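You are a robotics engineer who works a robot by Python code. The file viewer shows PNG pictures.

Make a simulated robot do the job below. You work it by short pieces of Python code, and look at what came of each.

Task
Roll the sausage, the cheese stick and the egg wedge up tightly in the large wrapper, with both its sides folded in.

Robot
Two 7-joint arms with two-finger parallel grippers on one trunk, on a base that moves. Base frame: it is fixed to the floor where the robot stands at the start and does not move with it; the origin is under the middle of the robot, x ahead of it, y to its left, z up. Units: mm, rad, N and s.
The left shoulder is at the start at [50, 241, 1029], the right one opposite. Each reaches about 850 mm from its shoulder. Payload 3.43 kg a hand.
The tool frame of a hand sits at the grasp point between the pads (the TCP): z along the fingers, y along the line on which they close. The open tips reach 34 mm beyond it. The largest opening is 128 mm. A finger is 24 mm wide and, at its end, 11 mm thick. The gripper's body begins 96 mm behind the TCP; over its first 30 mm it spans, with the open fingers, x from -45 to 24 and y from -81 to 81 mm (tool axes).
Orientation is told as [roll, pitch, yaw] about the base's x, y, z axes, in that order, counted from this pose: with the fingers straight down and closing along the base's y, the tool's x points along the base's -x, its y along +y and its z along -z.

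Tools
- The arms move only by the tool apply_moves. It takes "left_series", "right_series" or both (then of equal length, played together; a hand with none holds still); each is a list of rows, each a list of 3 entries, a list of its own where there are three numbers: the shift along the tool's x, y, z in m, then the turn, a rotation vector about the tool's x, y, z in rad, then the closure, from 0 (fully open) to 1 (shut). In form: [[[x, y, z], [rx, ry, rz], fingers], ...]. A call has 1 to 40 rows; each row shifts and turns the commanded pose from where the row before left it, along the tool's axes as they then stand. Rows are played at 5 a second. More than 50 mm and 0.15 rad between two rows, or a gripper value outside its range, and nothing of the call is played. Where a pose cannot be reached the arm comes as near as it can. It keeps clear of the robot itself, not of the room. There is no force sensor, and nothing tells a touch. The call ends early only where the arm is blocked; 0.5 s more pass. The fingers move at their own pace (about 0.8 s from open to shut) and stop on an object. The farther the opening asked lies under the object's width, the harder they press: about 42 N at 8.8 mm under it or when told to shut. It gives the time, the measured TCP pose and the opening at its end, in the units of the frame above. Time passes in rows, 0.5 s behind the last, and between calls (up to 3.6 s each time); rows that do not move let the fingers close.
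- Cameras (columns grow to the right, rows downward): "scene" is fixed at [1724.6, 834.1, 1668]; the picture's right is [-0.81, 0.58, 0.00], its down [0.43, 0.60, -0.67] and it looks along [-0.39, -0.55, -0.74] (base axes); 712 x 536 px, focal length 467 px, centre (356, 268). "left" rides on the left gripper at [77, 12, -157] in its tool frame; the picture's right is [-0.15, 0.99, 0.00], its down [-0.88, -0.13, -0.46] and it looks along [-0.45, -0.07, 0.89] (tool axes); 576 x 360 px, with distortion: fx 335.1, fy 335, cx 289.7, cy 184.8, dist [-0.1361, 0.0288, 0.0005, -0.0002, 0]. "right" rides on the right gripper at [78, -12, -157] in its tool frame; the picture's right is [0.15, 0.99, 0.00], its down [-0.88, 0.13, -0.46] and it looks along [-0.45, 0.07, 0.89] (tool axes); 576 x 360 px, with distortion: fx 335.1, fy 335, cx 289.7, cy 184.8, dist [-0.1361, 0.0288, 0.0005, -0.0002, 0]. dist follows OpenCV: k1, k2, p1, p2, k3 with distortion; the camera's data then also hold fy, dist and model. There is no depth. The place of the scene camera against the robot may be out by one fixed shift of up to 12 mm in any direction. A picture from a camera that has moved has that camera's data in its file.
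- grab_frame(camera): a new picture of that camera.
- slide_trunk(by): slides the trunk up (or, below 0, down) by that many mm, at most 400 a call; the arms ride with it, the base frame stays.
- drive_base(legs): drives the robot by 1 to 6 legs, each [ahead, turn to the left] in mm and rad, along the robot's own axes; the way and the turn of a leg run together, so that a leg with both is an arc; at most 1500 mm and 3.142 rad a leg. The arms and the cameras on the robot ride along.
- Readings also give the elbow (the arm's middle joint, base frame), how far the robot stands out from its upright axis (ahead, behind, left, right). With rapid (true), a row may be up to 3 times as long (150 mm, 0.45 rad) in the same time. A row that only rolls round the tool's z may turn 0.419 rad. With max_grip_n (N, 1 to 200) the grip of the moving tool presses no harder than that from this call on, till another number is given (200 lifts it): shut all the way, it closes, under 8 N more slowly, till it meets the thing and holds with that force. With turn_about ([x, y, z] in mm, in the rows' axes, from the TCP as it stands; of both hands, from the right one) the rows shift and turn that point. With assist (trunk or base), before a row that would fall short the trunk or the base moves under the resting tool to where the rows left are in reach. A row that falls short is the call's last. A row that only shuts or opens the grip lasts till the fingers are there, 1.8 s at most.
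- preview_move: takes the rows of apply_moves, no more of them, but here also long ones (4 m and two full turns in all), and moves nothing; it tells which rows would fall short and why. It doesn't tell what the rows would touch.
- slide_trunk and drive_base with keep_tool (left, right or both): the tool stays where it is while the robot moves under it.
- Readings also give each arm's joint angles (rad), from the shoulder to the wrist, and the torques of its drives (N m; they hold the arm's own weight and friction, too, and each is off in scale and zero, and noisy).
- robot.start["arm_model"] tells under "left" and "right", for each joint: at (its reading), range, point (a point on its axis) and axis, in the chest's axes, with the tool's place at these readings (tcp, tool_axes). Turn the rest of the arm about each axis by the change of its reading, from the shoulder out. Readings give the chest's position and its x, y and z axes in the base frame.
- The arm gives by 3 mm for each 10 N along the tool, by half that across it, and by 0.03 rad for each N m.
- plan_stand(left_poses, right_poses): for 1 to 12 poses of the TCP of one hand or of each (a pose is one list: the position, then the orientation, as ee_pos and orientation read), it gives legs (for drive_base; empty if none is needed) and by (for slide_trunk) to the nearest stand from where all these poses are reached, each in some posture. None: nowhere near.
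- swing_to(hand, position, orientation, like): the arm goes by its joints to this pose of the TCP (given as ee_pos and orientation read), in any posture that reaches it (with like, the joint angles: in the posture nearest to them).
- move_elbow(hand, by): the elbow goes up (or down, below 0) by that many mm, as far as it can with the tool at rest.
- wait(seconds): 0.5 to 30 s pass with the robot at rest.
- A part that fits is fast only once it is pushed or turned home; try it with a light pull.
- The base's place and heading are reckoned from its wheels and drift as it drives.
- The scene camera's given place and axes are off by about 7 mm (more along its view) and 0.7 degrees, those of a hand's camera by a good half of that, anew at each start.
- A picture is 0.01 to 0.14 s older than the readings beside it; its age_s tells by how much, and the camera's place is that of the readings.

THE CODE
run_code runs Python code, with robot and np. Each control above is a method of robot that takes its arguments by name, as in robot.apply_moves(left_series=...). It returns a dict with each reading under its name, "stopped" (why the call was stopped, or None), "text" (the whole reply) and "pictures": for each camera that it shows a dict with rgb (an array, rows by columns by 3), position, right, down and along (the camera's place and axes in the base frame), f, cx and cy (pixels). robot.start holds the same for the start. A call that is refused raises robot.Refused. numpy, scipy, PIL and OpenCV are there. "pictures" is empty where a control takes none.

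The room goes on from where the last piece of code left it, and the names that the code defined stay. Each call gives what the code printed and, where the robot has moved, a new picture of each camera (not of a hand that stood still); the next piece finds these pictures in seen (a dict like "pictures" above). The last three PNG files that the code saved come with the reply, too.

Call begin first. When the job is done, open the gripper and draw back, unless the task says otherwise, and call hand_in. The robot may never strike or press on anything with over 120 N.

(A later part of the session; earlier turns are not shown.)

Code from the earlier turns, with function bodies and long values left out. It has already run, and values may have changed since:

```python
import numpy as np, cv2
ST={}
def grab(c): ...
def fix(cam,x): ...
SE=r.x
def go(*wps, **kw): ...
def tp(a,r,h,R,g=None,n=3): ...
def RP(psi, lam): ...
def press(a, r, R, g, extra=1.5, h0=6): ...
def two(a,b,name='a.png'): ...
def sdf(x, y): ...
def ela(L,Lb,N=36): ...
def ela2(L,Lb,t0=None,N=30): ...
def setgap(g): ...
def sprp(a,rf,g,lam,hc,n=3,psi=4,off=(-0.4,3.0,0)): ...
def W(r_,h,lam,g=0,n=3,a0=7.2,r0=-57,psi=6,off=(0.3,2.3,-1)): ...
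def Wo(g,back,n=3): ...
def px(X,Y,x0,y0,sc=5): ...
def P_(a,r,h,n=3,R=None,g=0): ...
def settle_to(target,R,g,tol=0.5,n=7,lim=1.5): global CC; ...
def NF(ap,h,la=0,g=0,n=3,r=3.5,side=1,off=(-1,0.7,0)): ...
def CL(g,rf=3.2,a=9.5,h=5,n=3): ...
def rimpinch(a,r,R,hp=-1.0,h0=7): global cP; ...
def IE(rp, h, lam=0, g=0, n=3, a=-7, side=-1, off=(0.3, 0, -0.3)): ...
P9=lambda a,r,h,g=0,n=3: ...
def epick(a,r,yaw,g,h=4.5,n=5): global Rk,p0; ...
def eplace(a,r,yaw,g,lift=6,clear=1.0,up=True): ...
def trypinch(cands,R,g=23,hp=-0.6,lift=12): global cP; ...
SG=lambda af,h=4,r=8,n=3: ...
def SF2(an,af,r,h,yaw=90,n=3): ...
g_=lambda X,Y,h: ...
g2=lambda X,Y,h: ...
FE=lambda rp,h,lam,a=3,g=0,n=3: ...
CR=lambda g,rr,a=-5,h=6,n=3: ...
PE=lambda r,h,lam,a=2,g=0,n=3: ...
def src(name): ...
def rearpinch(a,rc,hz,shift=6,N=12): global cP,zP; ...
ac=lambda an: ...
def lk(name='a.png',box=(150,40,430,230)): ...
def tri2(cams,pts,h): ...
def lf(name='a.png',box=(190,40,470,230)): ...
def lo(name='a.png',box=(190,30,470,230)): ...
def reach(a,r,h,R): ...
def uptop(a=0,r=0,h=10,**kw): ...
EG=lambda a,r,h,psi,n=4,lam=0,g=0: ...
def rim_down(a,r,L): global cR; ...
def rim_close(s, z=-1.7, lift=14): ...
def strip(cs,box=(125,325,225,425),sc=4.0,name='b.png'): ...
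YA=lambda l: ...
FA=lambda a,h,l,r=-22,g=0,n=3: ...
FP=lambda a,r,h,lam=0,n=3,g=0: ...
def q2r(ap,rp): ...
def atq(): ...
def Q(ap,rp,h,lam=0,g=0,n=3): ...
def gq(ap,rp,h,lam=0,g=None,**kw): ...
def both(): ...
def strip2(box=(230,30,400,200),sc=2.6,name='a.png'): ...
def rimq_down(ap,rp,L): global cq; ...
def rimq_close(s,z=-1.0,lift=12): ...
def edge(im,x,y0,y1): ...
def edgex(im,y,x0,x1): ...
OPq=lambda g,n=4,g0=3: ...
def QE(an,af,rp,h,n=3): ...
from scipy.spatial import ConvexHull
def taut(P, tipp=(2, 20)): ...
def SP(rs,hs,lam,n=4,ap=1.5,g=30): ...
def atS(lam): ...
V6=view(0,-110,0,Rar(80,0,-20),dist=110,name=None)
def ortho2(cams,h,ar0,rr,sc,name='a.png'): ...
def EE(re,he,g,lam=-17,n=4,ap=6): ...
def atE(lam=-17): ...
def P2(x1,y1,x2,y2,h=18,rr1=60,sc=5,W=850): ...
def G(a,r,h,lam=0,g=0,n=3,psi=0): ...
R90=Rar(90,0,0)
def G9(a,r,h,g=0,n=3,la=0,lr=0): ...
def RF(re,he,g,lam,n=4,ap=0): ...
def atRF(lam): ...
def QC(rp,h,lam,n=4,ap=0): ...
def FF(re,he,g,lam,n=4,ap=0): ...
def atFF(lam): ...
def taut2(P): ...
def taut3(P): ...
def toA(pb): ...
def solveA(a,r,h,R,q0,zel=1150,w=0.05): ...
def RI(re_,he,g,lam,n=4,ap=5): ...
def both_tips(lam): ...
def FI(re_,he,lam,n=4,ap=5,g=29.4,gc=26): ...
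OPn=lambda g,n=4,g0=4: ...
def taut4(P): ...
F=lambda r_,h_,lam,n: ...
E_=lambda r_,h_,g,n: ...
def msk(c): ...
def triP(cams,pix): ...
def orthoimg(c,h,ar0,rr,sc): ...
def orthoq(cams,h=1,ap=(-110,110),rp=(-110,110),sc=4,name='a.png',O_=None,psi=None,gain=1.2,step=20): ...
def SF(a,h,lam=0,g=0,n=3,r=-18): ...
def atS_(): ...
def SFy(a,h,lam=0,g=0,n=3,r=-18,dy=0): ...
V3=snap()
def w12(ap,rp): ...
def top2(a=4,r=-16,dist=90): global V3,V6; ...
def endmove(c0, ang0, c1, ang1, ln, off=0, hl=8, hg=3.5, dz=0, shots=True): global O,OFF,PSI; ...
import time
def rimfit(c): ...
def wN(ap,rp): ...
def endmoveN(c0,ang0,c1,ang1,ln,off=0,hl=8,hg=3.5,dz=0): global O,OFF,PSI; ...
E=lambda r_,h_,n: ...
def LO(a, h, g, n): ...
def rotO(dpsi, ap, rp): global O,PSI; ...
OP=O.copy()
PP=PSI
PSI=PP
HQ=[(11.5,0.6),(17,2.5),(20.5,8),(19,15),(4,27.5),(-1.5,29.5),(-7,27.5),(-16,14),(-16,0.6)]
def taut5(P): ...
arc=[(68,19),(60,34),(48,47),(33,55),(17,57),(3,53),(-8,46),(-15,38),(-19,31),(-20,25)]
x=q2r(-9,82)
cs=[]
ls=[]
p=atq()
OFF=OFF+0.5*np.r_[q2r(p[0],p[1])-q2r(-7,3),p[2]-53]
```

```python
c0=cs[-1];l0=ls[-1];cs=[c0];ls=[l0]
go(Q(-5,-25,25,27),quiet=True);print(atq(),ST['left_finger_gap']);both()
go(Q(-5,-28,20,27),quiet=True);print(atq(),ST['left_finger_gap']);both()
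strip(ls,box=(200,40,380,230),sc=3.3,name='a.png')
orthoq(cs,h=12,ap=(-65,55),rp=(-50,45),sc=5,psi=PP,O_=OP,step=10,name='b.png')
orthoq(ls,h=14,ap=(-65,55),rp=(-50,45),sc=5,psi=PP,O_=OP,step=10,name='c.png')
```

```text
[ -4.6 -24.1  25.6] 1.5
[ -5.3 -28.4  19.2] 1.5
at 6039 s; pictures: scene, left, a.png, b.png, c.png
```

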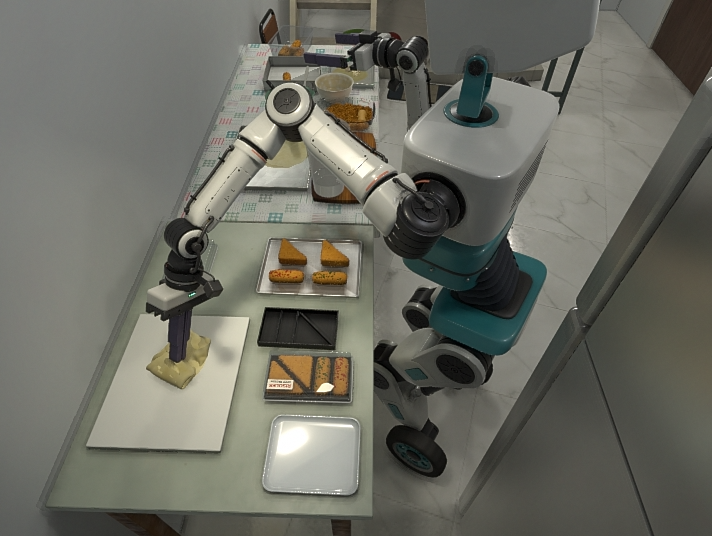

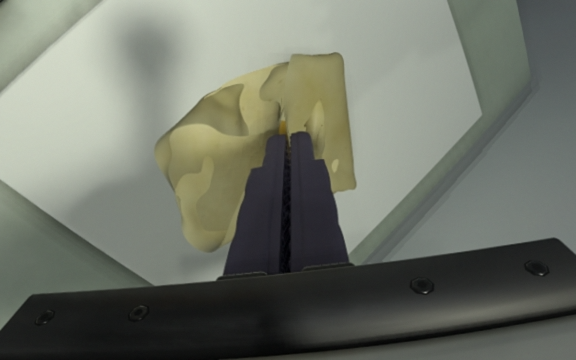

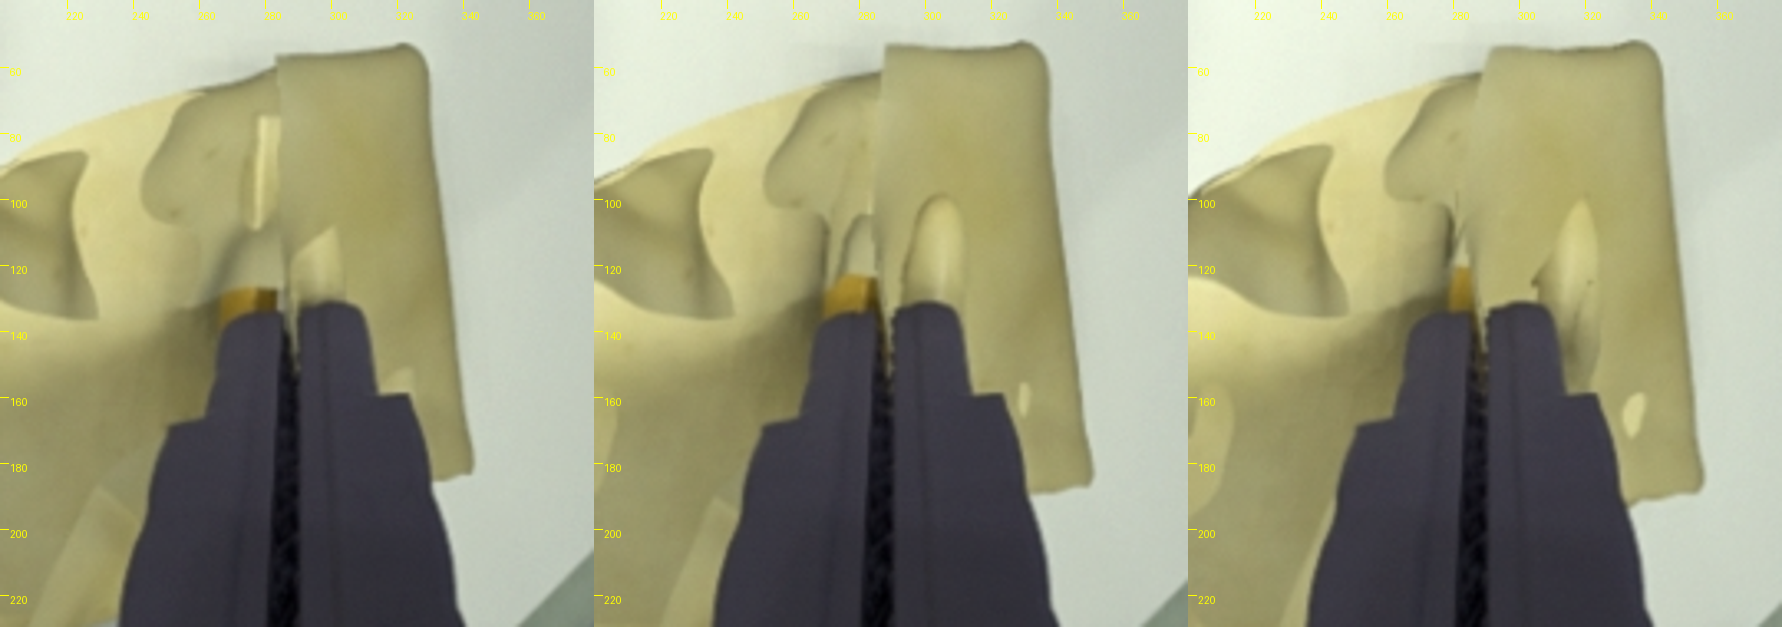

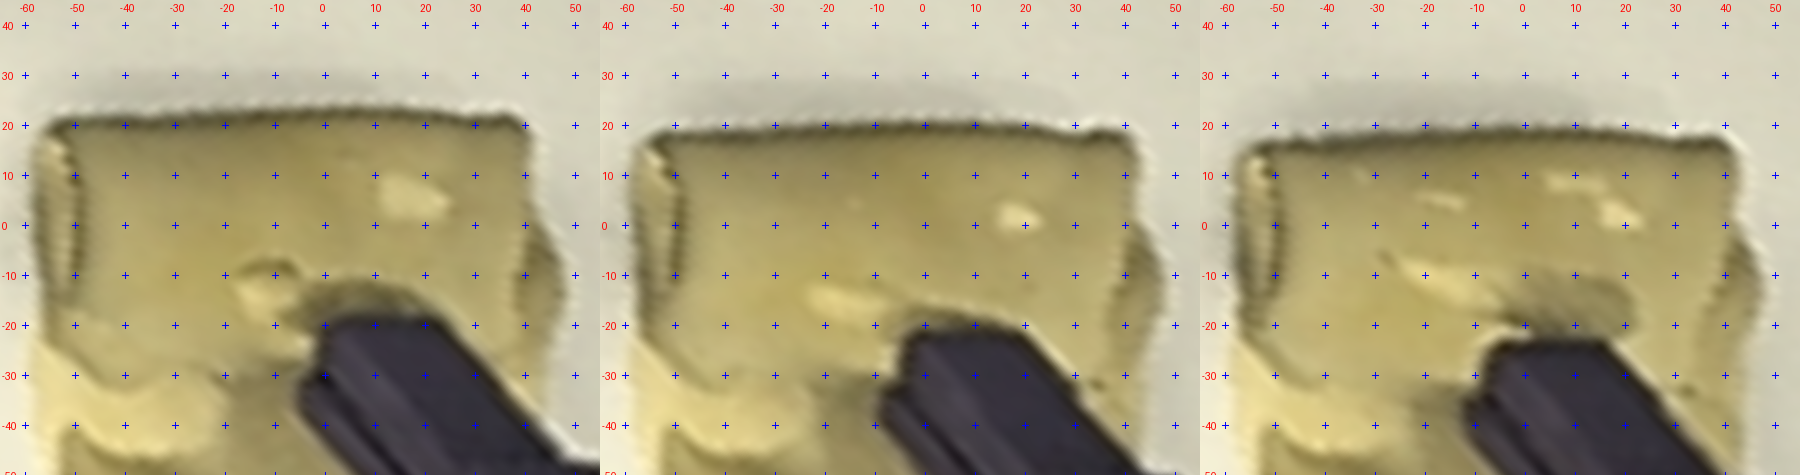

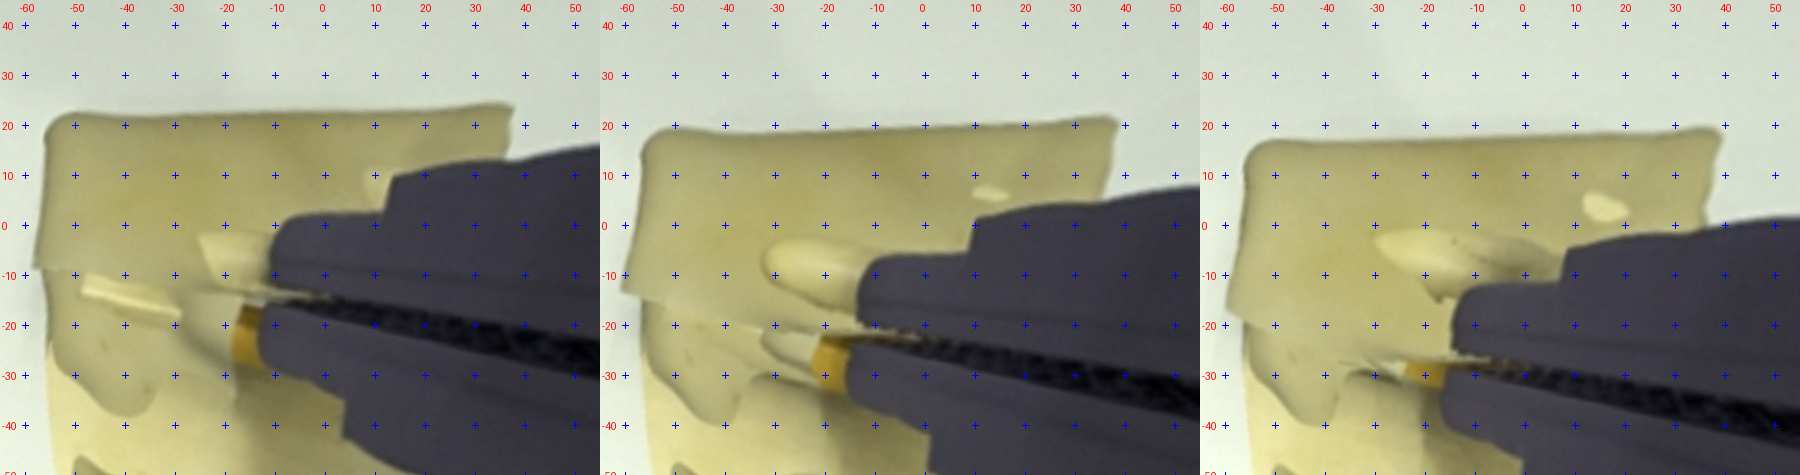

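```python
cs=[];ls=[]
go(Q(-5,-29,19.5,27,9,3),Q(-5,-29,19.5,27,9,3),quiet=True,max_grip_n=200);print(atq(),ST['left_finger_gap']);both()
go(Q(-5,-36,24,25,10,3),Q(-5,-46,45,20,10,4),quiet=True);both()
strip(ls,box=(200,40,380,230),sc=3.3,name='b.png')
top2(15,-15);orthoq([V3,V6],h=12,ap=(-85,70),rp=(-115,40),sc=5.5,psi=PP,O_=OP,step=10)
```

```text
[ -5.5 -28.5  19.2] 8.9
at 6050 s; pictures: scene, left, b.png, a.png
```

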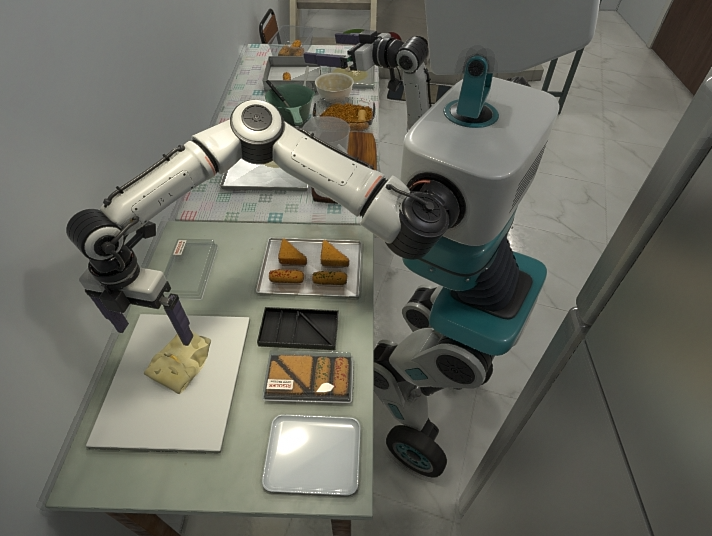

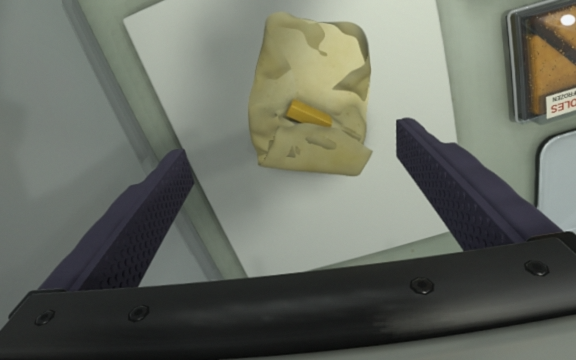

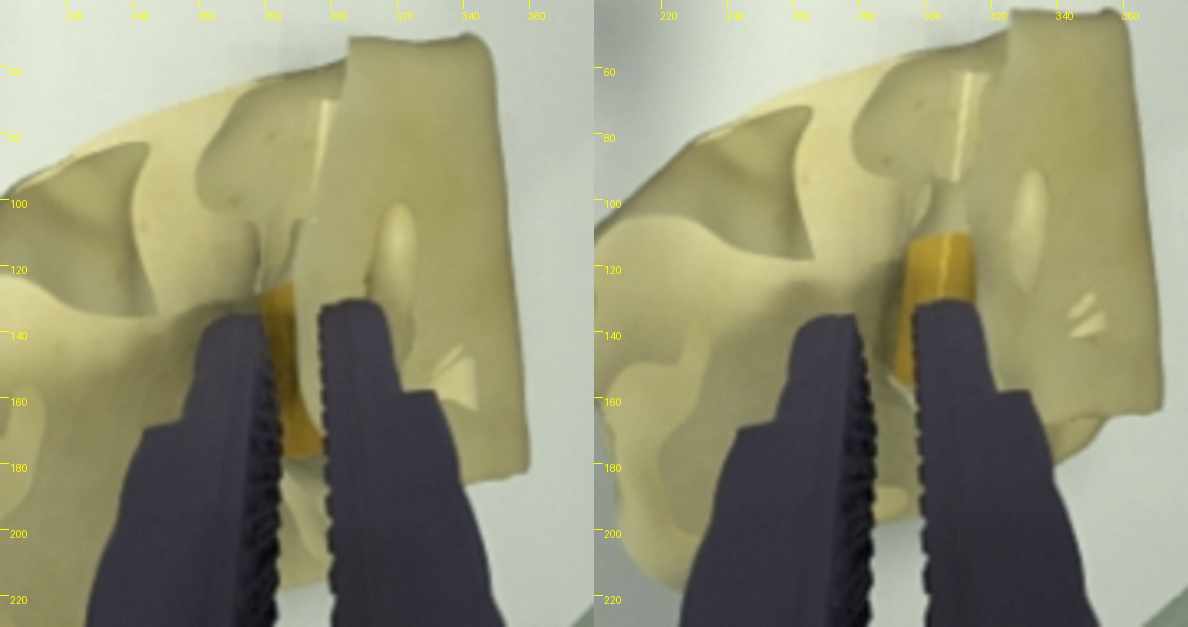

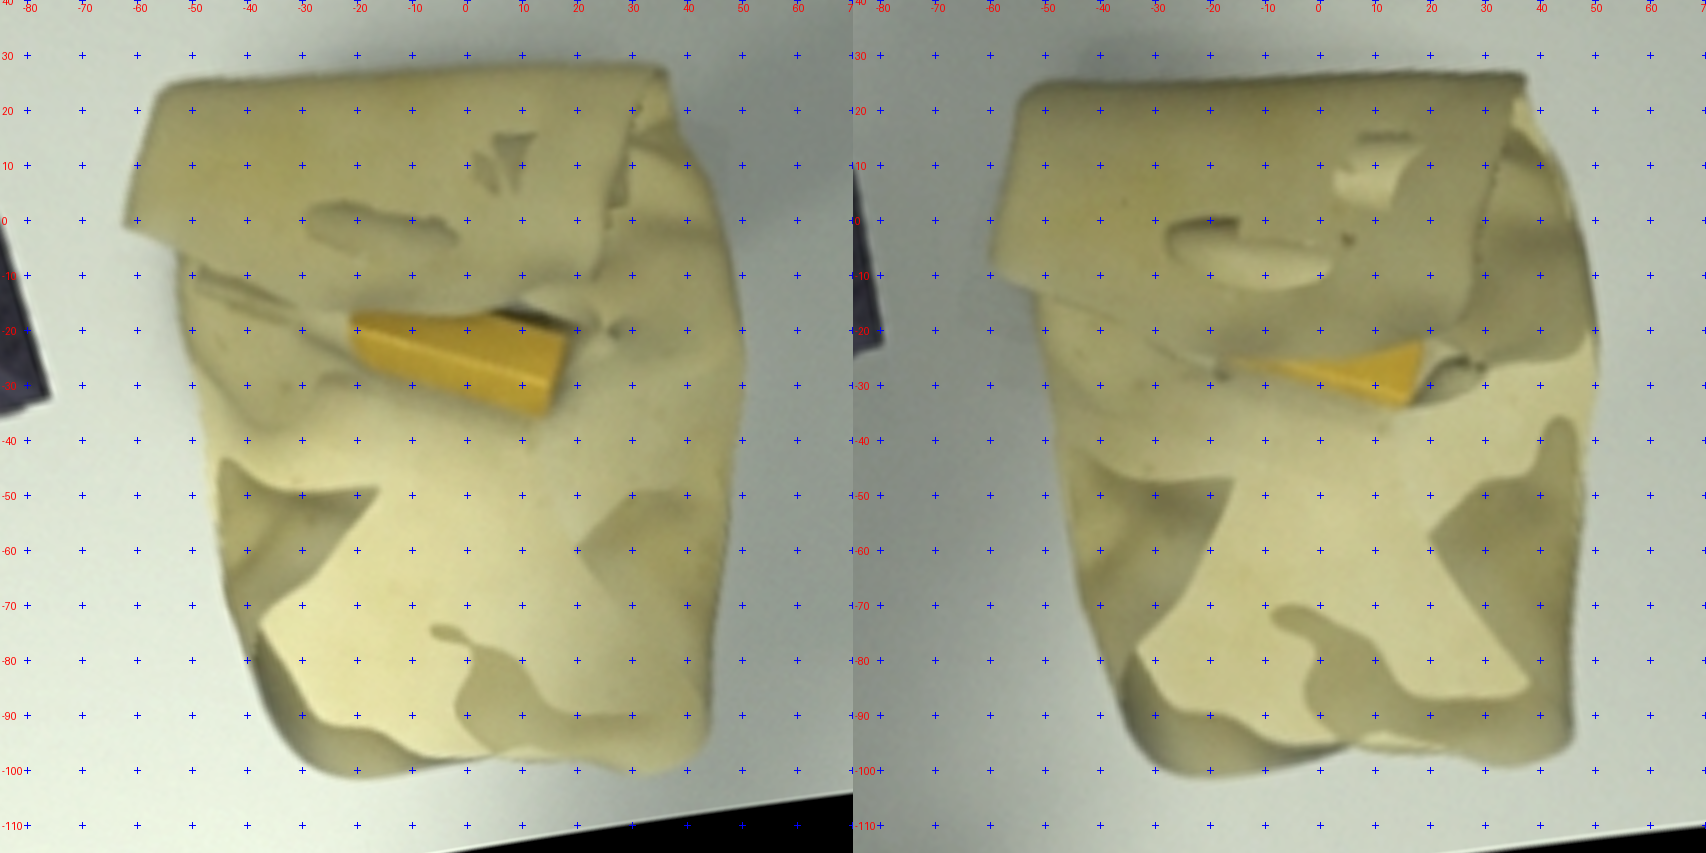

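```python
O=OP.copy();PSI=PP;L=30;l=np.radians(L)
x=q2r(-3,-12)
go(tp(x[0],x[1],90,R90,60,4),quiet=True,max_grip_n=200,astep=0.14)
go(tp(x[0],x[1],70,RP(PSI,L),60,8),quiet=True,astep=0.14);setgap(60);print(ST['left_elbow'])
E=lambda r_,h_,n,a_=-3:EE(r_,h_,60,L,n,a_)
gq(-3,-41+30*np.cos(l),30+30*np.sin(l),L,60,n=3,it=2)
gq(-3,-39+30*np.cos(l),16+30*np.sin(l),L,60,n=3,it=2)
cs=[];ls=[]
go(E(-36,9,3),quiet=True);print(atE(L));both()
go(E(-28,9,4),quiet=True);print(atE(L));both()
go(E(-21,9,4),quiet=True);print(atE(L));both()
strip(ls,box=(200,40,400,250),sc=3,name='a.png');strip(cs,box=(130,320,225,410),name='b.png',sc=6.2)
```

```text
gap set 60.2
[1356.2, 134.4, 1217.7]
at [ 10.9 -24.3  43.9] off [8.4 8.9 2.5] gap 60.2
 q [ -2.3 -14.8  43.9]
at [ 10.5 -22.8  31. ] off [8.5 8.6 4.5] gap 60.2
 q [ -3.2 -13.4  31. ]
[ -2.4 -36.6   8.4  60.2]
[ -2.5 -28.9   8.   60.2]
[ -2.7 -21.6   9.   60.2]
at 6061 s; pictures: scene, left, a.png, b.png
```

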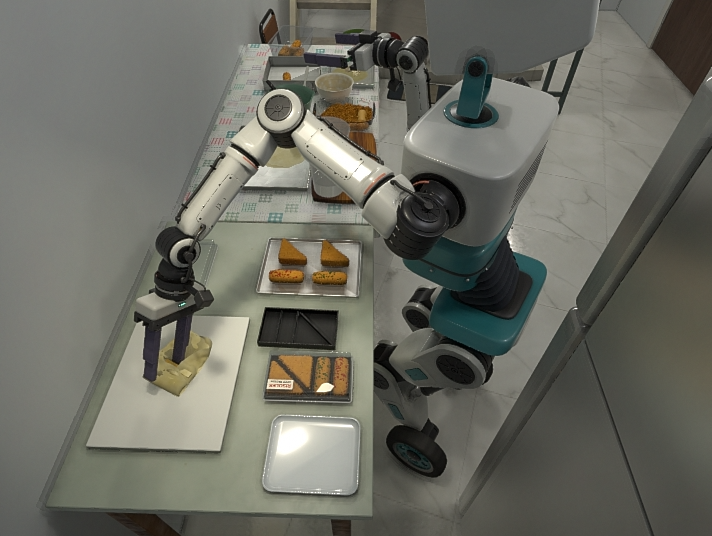

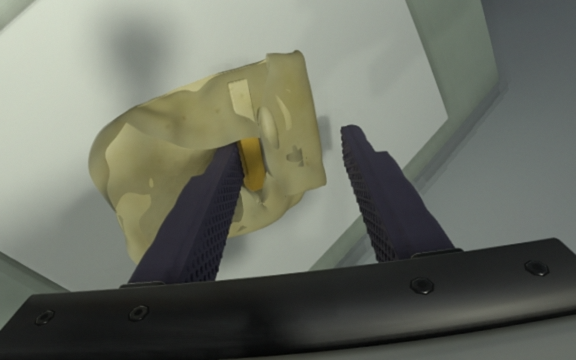

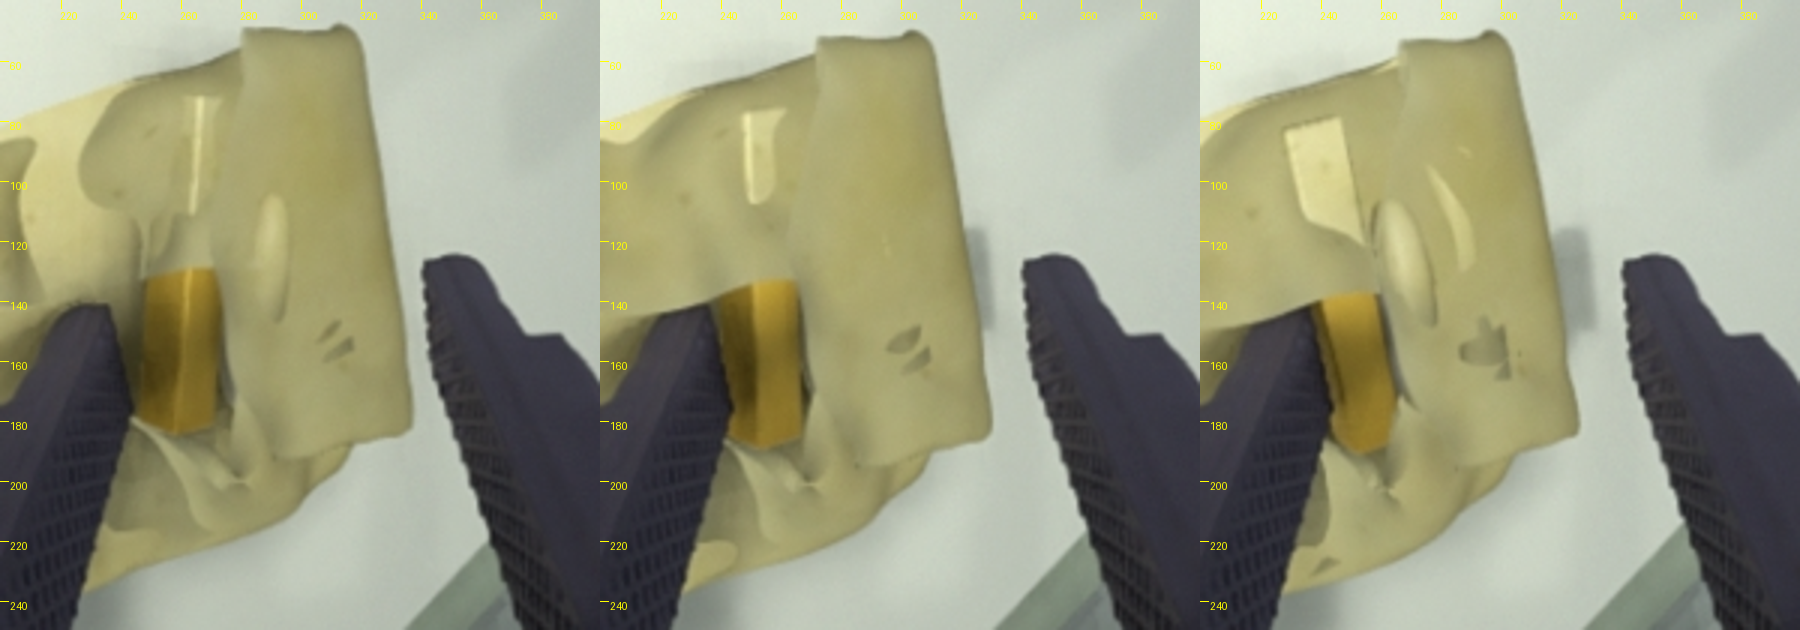

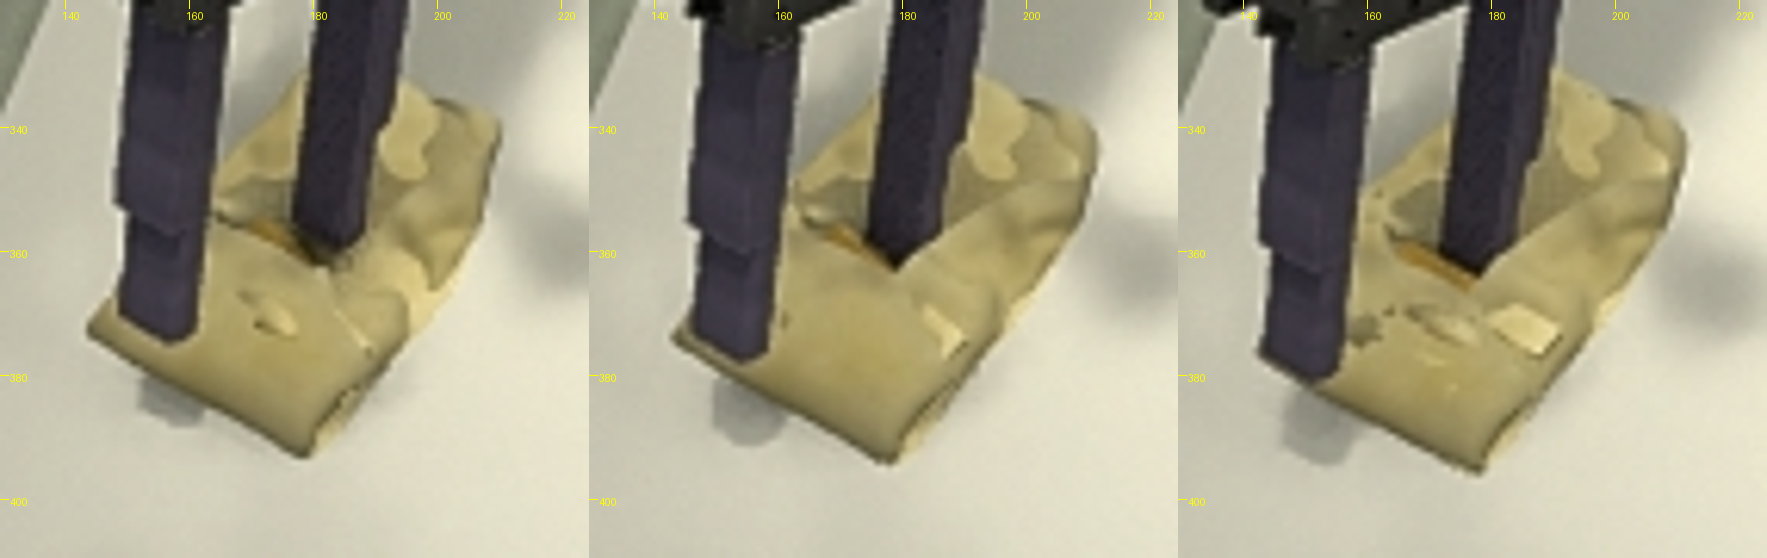

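```python
orthoq([ls[-1],cs[-1],cs[0]],h=12,ap=(-70,60),rp=(-105,50),sc=4.8,psi=PP,O_=OP,step=10,name='a.png')
```

```text
at 6061 s; pictures: a.png
```

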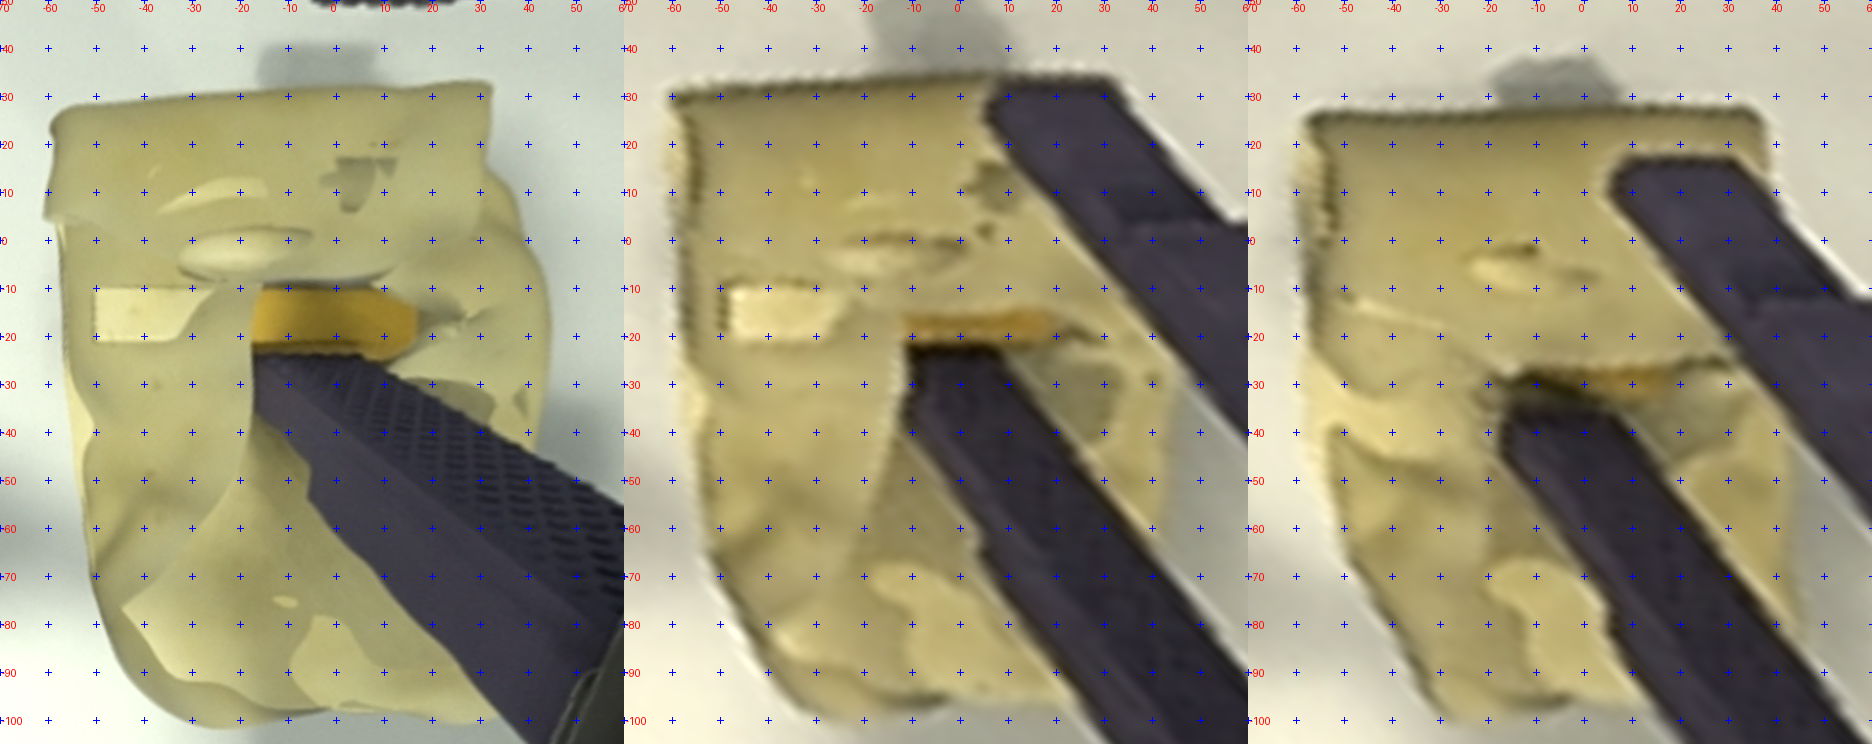

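```python
cs=[];ls=[]
go(EE(-21,8,63,18,4,-1),EE(-20,5.5,62,3,5,1),quiet=True,max_grip_n=20);both_tips(3);both()
go(EE(-15,5,46,2,5,2),quiet=True,max_grip_n=5);both_tips(2);both()
go(EE(-10,5,38,4,5,2),EE(-10,5,38,4,1,2),quiet=True,max_grip_n=4);both_tips(4);both()
strip(ls,box=(200,40,400,250),sc=3,name='a.png');strip(cs,box=(125,325,220,415),name='b.png',sc=6.2)
```

```text
a 2.6 front [-20.4   4.2] rear [41.8  7.4] gap 62.2 elbow z 1207.2
a 2.8 front [-16.5   2.3] rear [28.7  3.9] gap 45.3 elbow z 1207.8
a 2.1 front [-12.9   2.3] rear [27.5  5.1] gap 40.5 elbow z 1208.4
at 6068 s; pictures: scene, left, a.png, b.png
```

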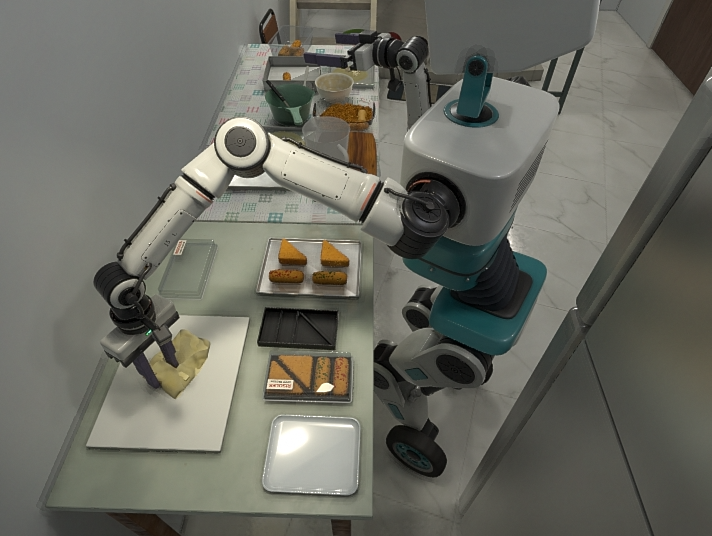

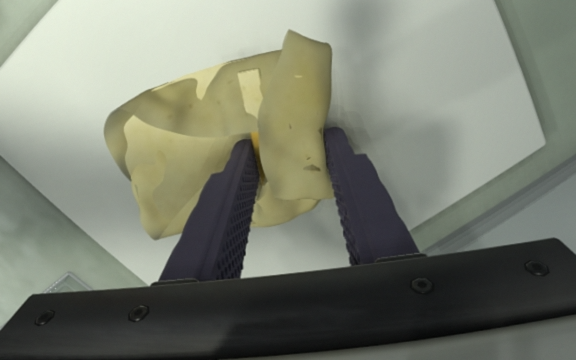

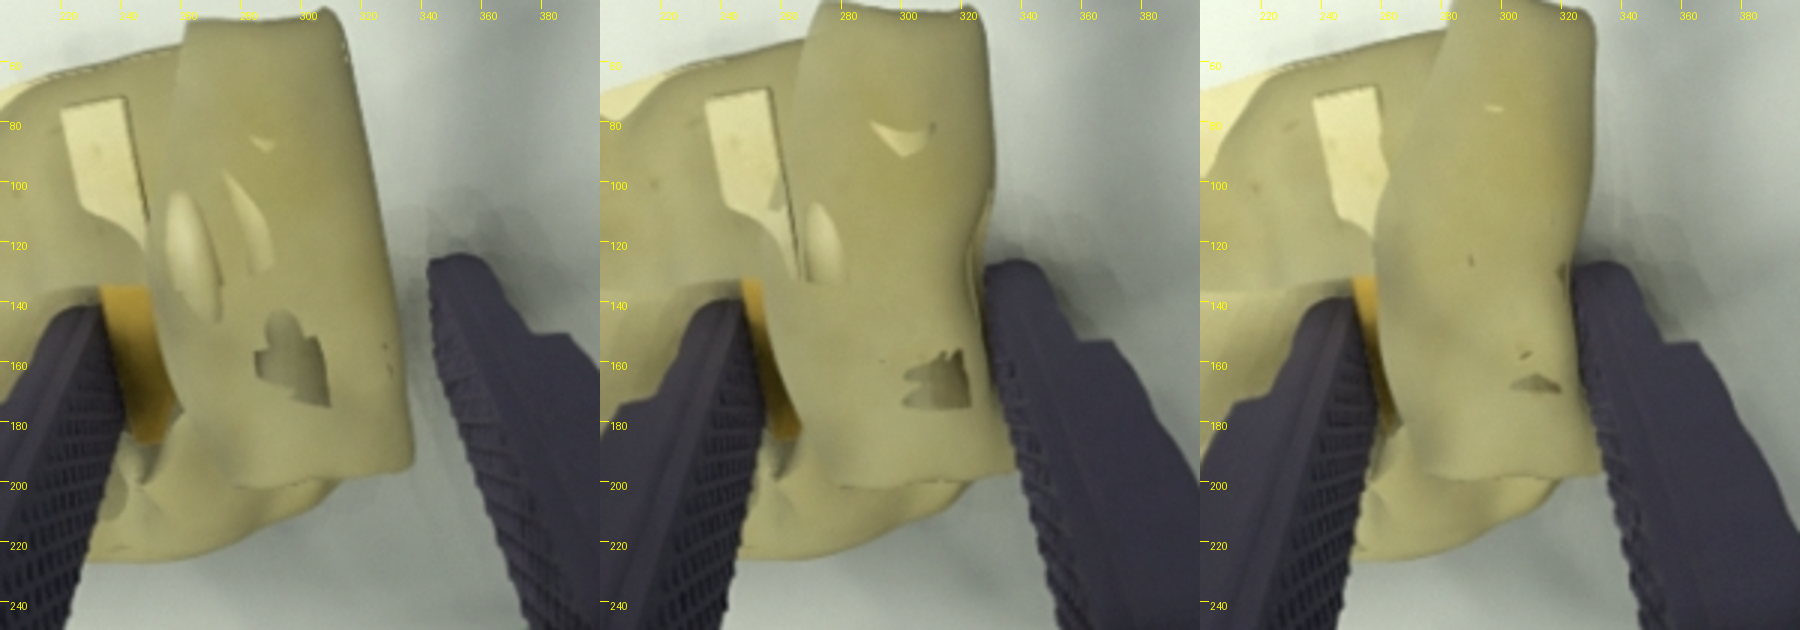

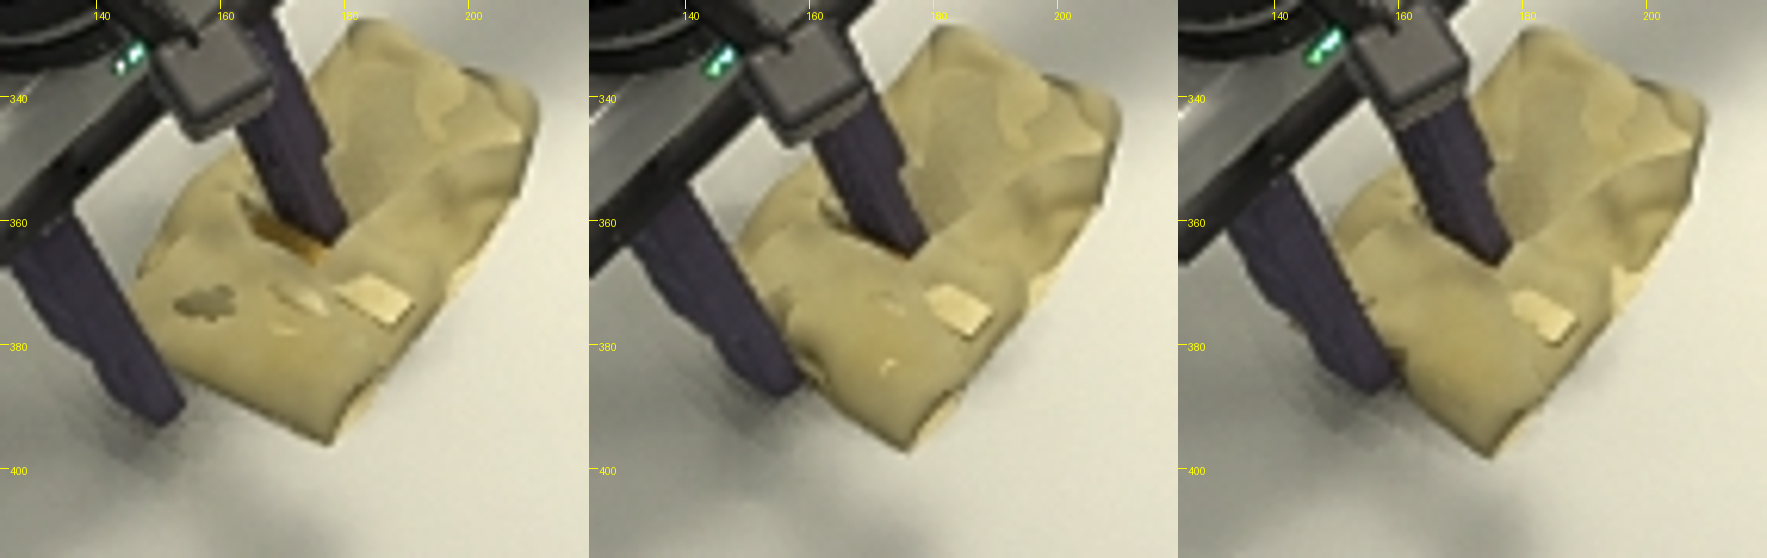

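```python
cs=[];ls=[]
p=atq();print(p,ST['left_finger_gap'])
cen=7.3
go(Q(2,cen,6.3,4,30,2),Q(2,cen,6.3,4,30,3),quiet=True,max_grip_n=4);both_tips(4);both()
go(Q(2,cen,5.2,-3,30,5),Q(2,cen,5.2,-3,30,3),quiet=True,max_grip_n=4);both_tips(-3);both()
go(Q(2,cen,6.2,-9,30,5),Q(2,cen,6.2,-9,30,3),quiet=True,max_grip_n=4);both_tips(-9);both()
strip(ls,box=(200,20,400,250),sc=3,name='a.png');strip(cs,box=(125,325,220,415),name='b.png',sc=6.2)
```

```text
[2.1 7.3 3.7] 40.5
a 2.4 front [-13.1   3.2] rear [27.3  6. ] gap 40.4 elbow z 1205.6
a 1.3 front [-14.    4.8] rear [26.6  2.6] gap 40.6 elbow z 1202.2
a 2.4 front [-14.7   8.9] rear [25.5  2.5] gap 40.7 elbow z 1193.1
at 6074 s; pictures: scene, left, a.png, b.png
```

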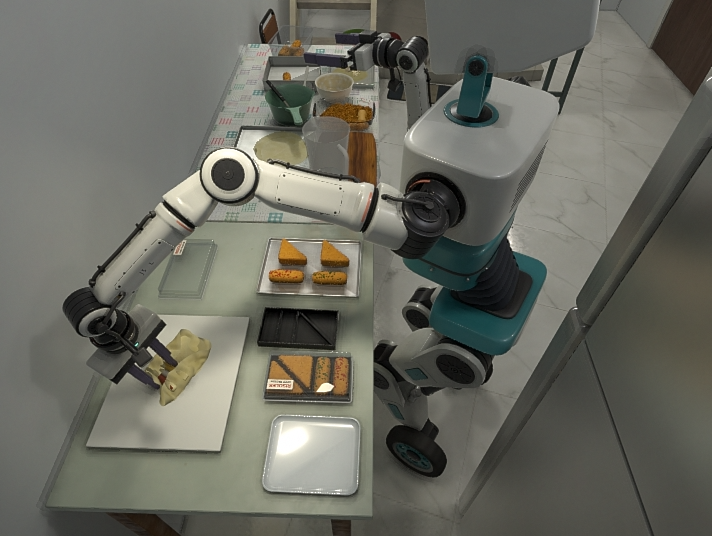

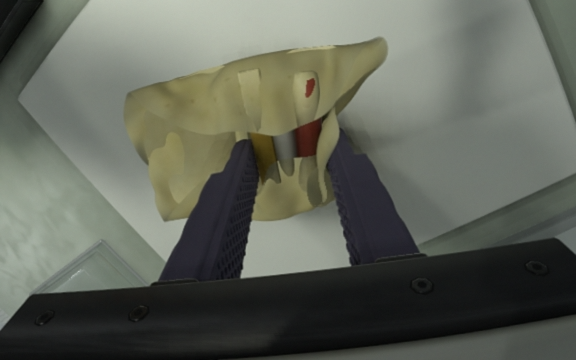

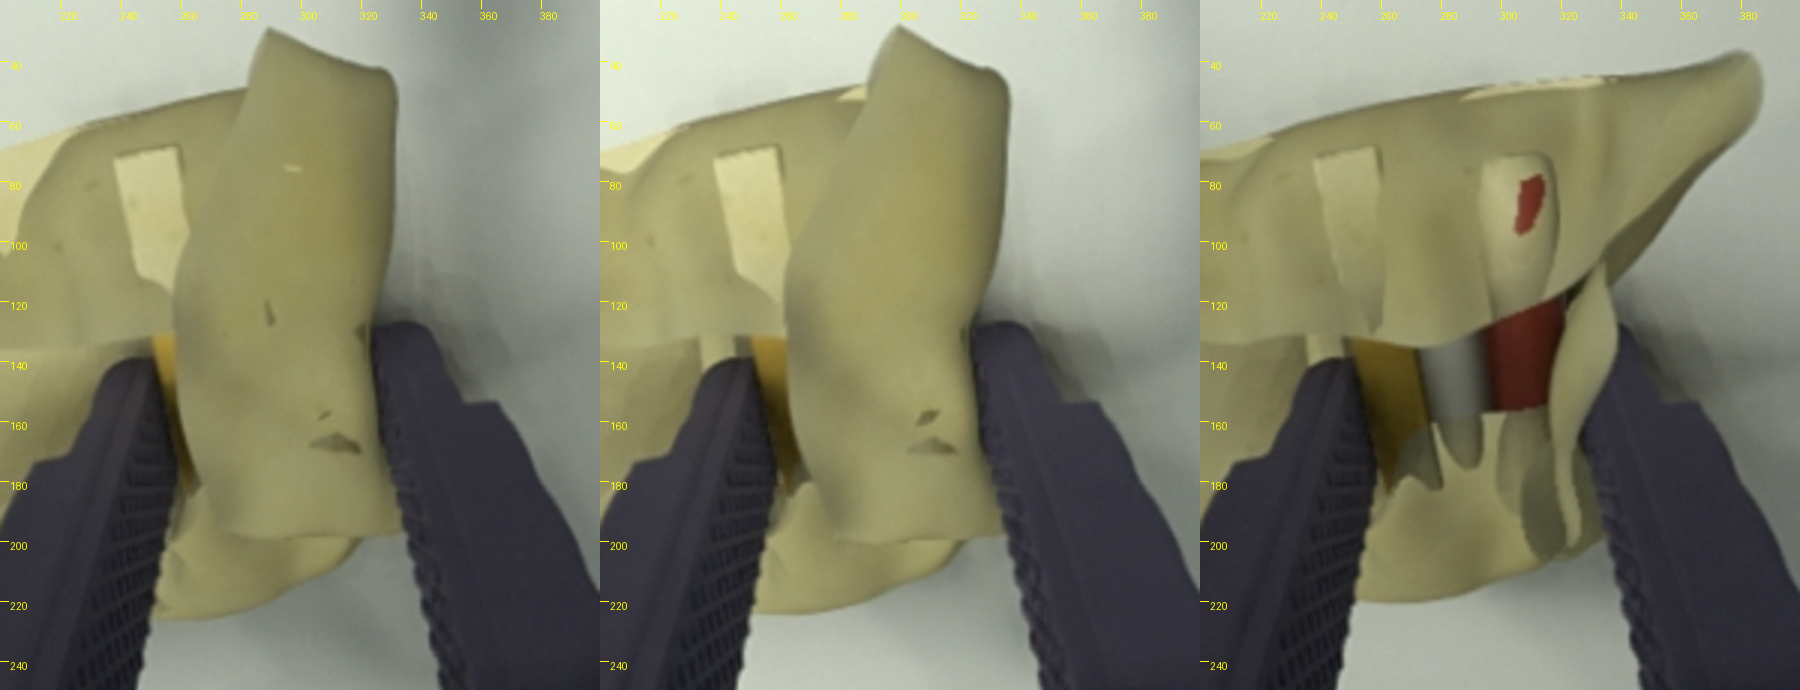

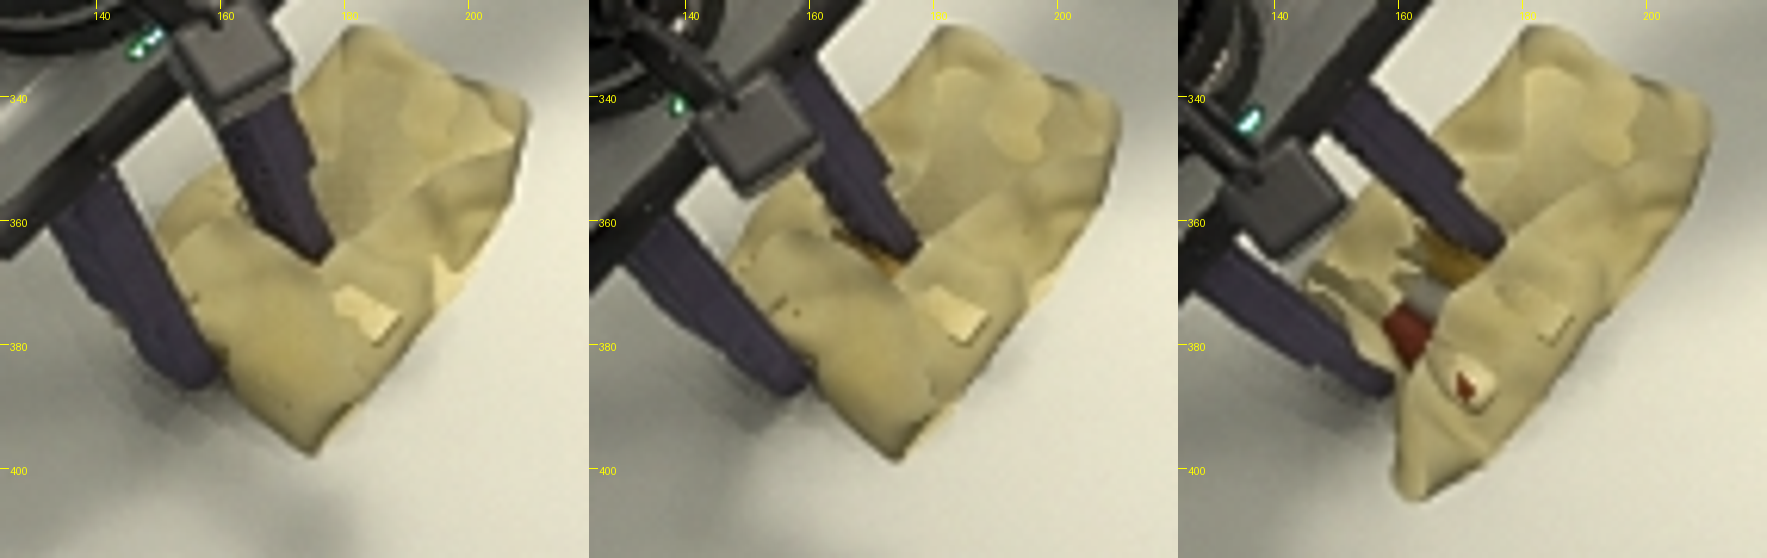

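```python
cs=[];ls=[]
go(Q(2,cen,5.5,-2,30,4),quiet=True,max_grip_n=4)
go(Q(2,cen,5.5,-2,48,3),Q(2,cen+10,6.5,-2,72,4),quiet=True,max_grip_n=20);both_tips(-2);both()
go(Q(2,cen+18,9,-2,90,4),Q(2,cen+20,45,-2,90,5),quiet=True);both()
strip(cs,box=(115,325,220,425),name='b.png',sc=6.2)
top2(15,-5);orthoq([V3,V6],h=10,ap=(-85,70),rp=(-110,95),sc=4.6,psi=PP,O_=OP,step=10);print(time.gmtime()[3:5])
```

```text
a 1.8 front [-20.4   6.4] rear [51.8  3.8] gap 72.2 elbow z 1198.5
(11, 50)
at 6088 s; pictures: scene, left, b.png, a.png
```

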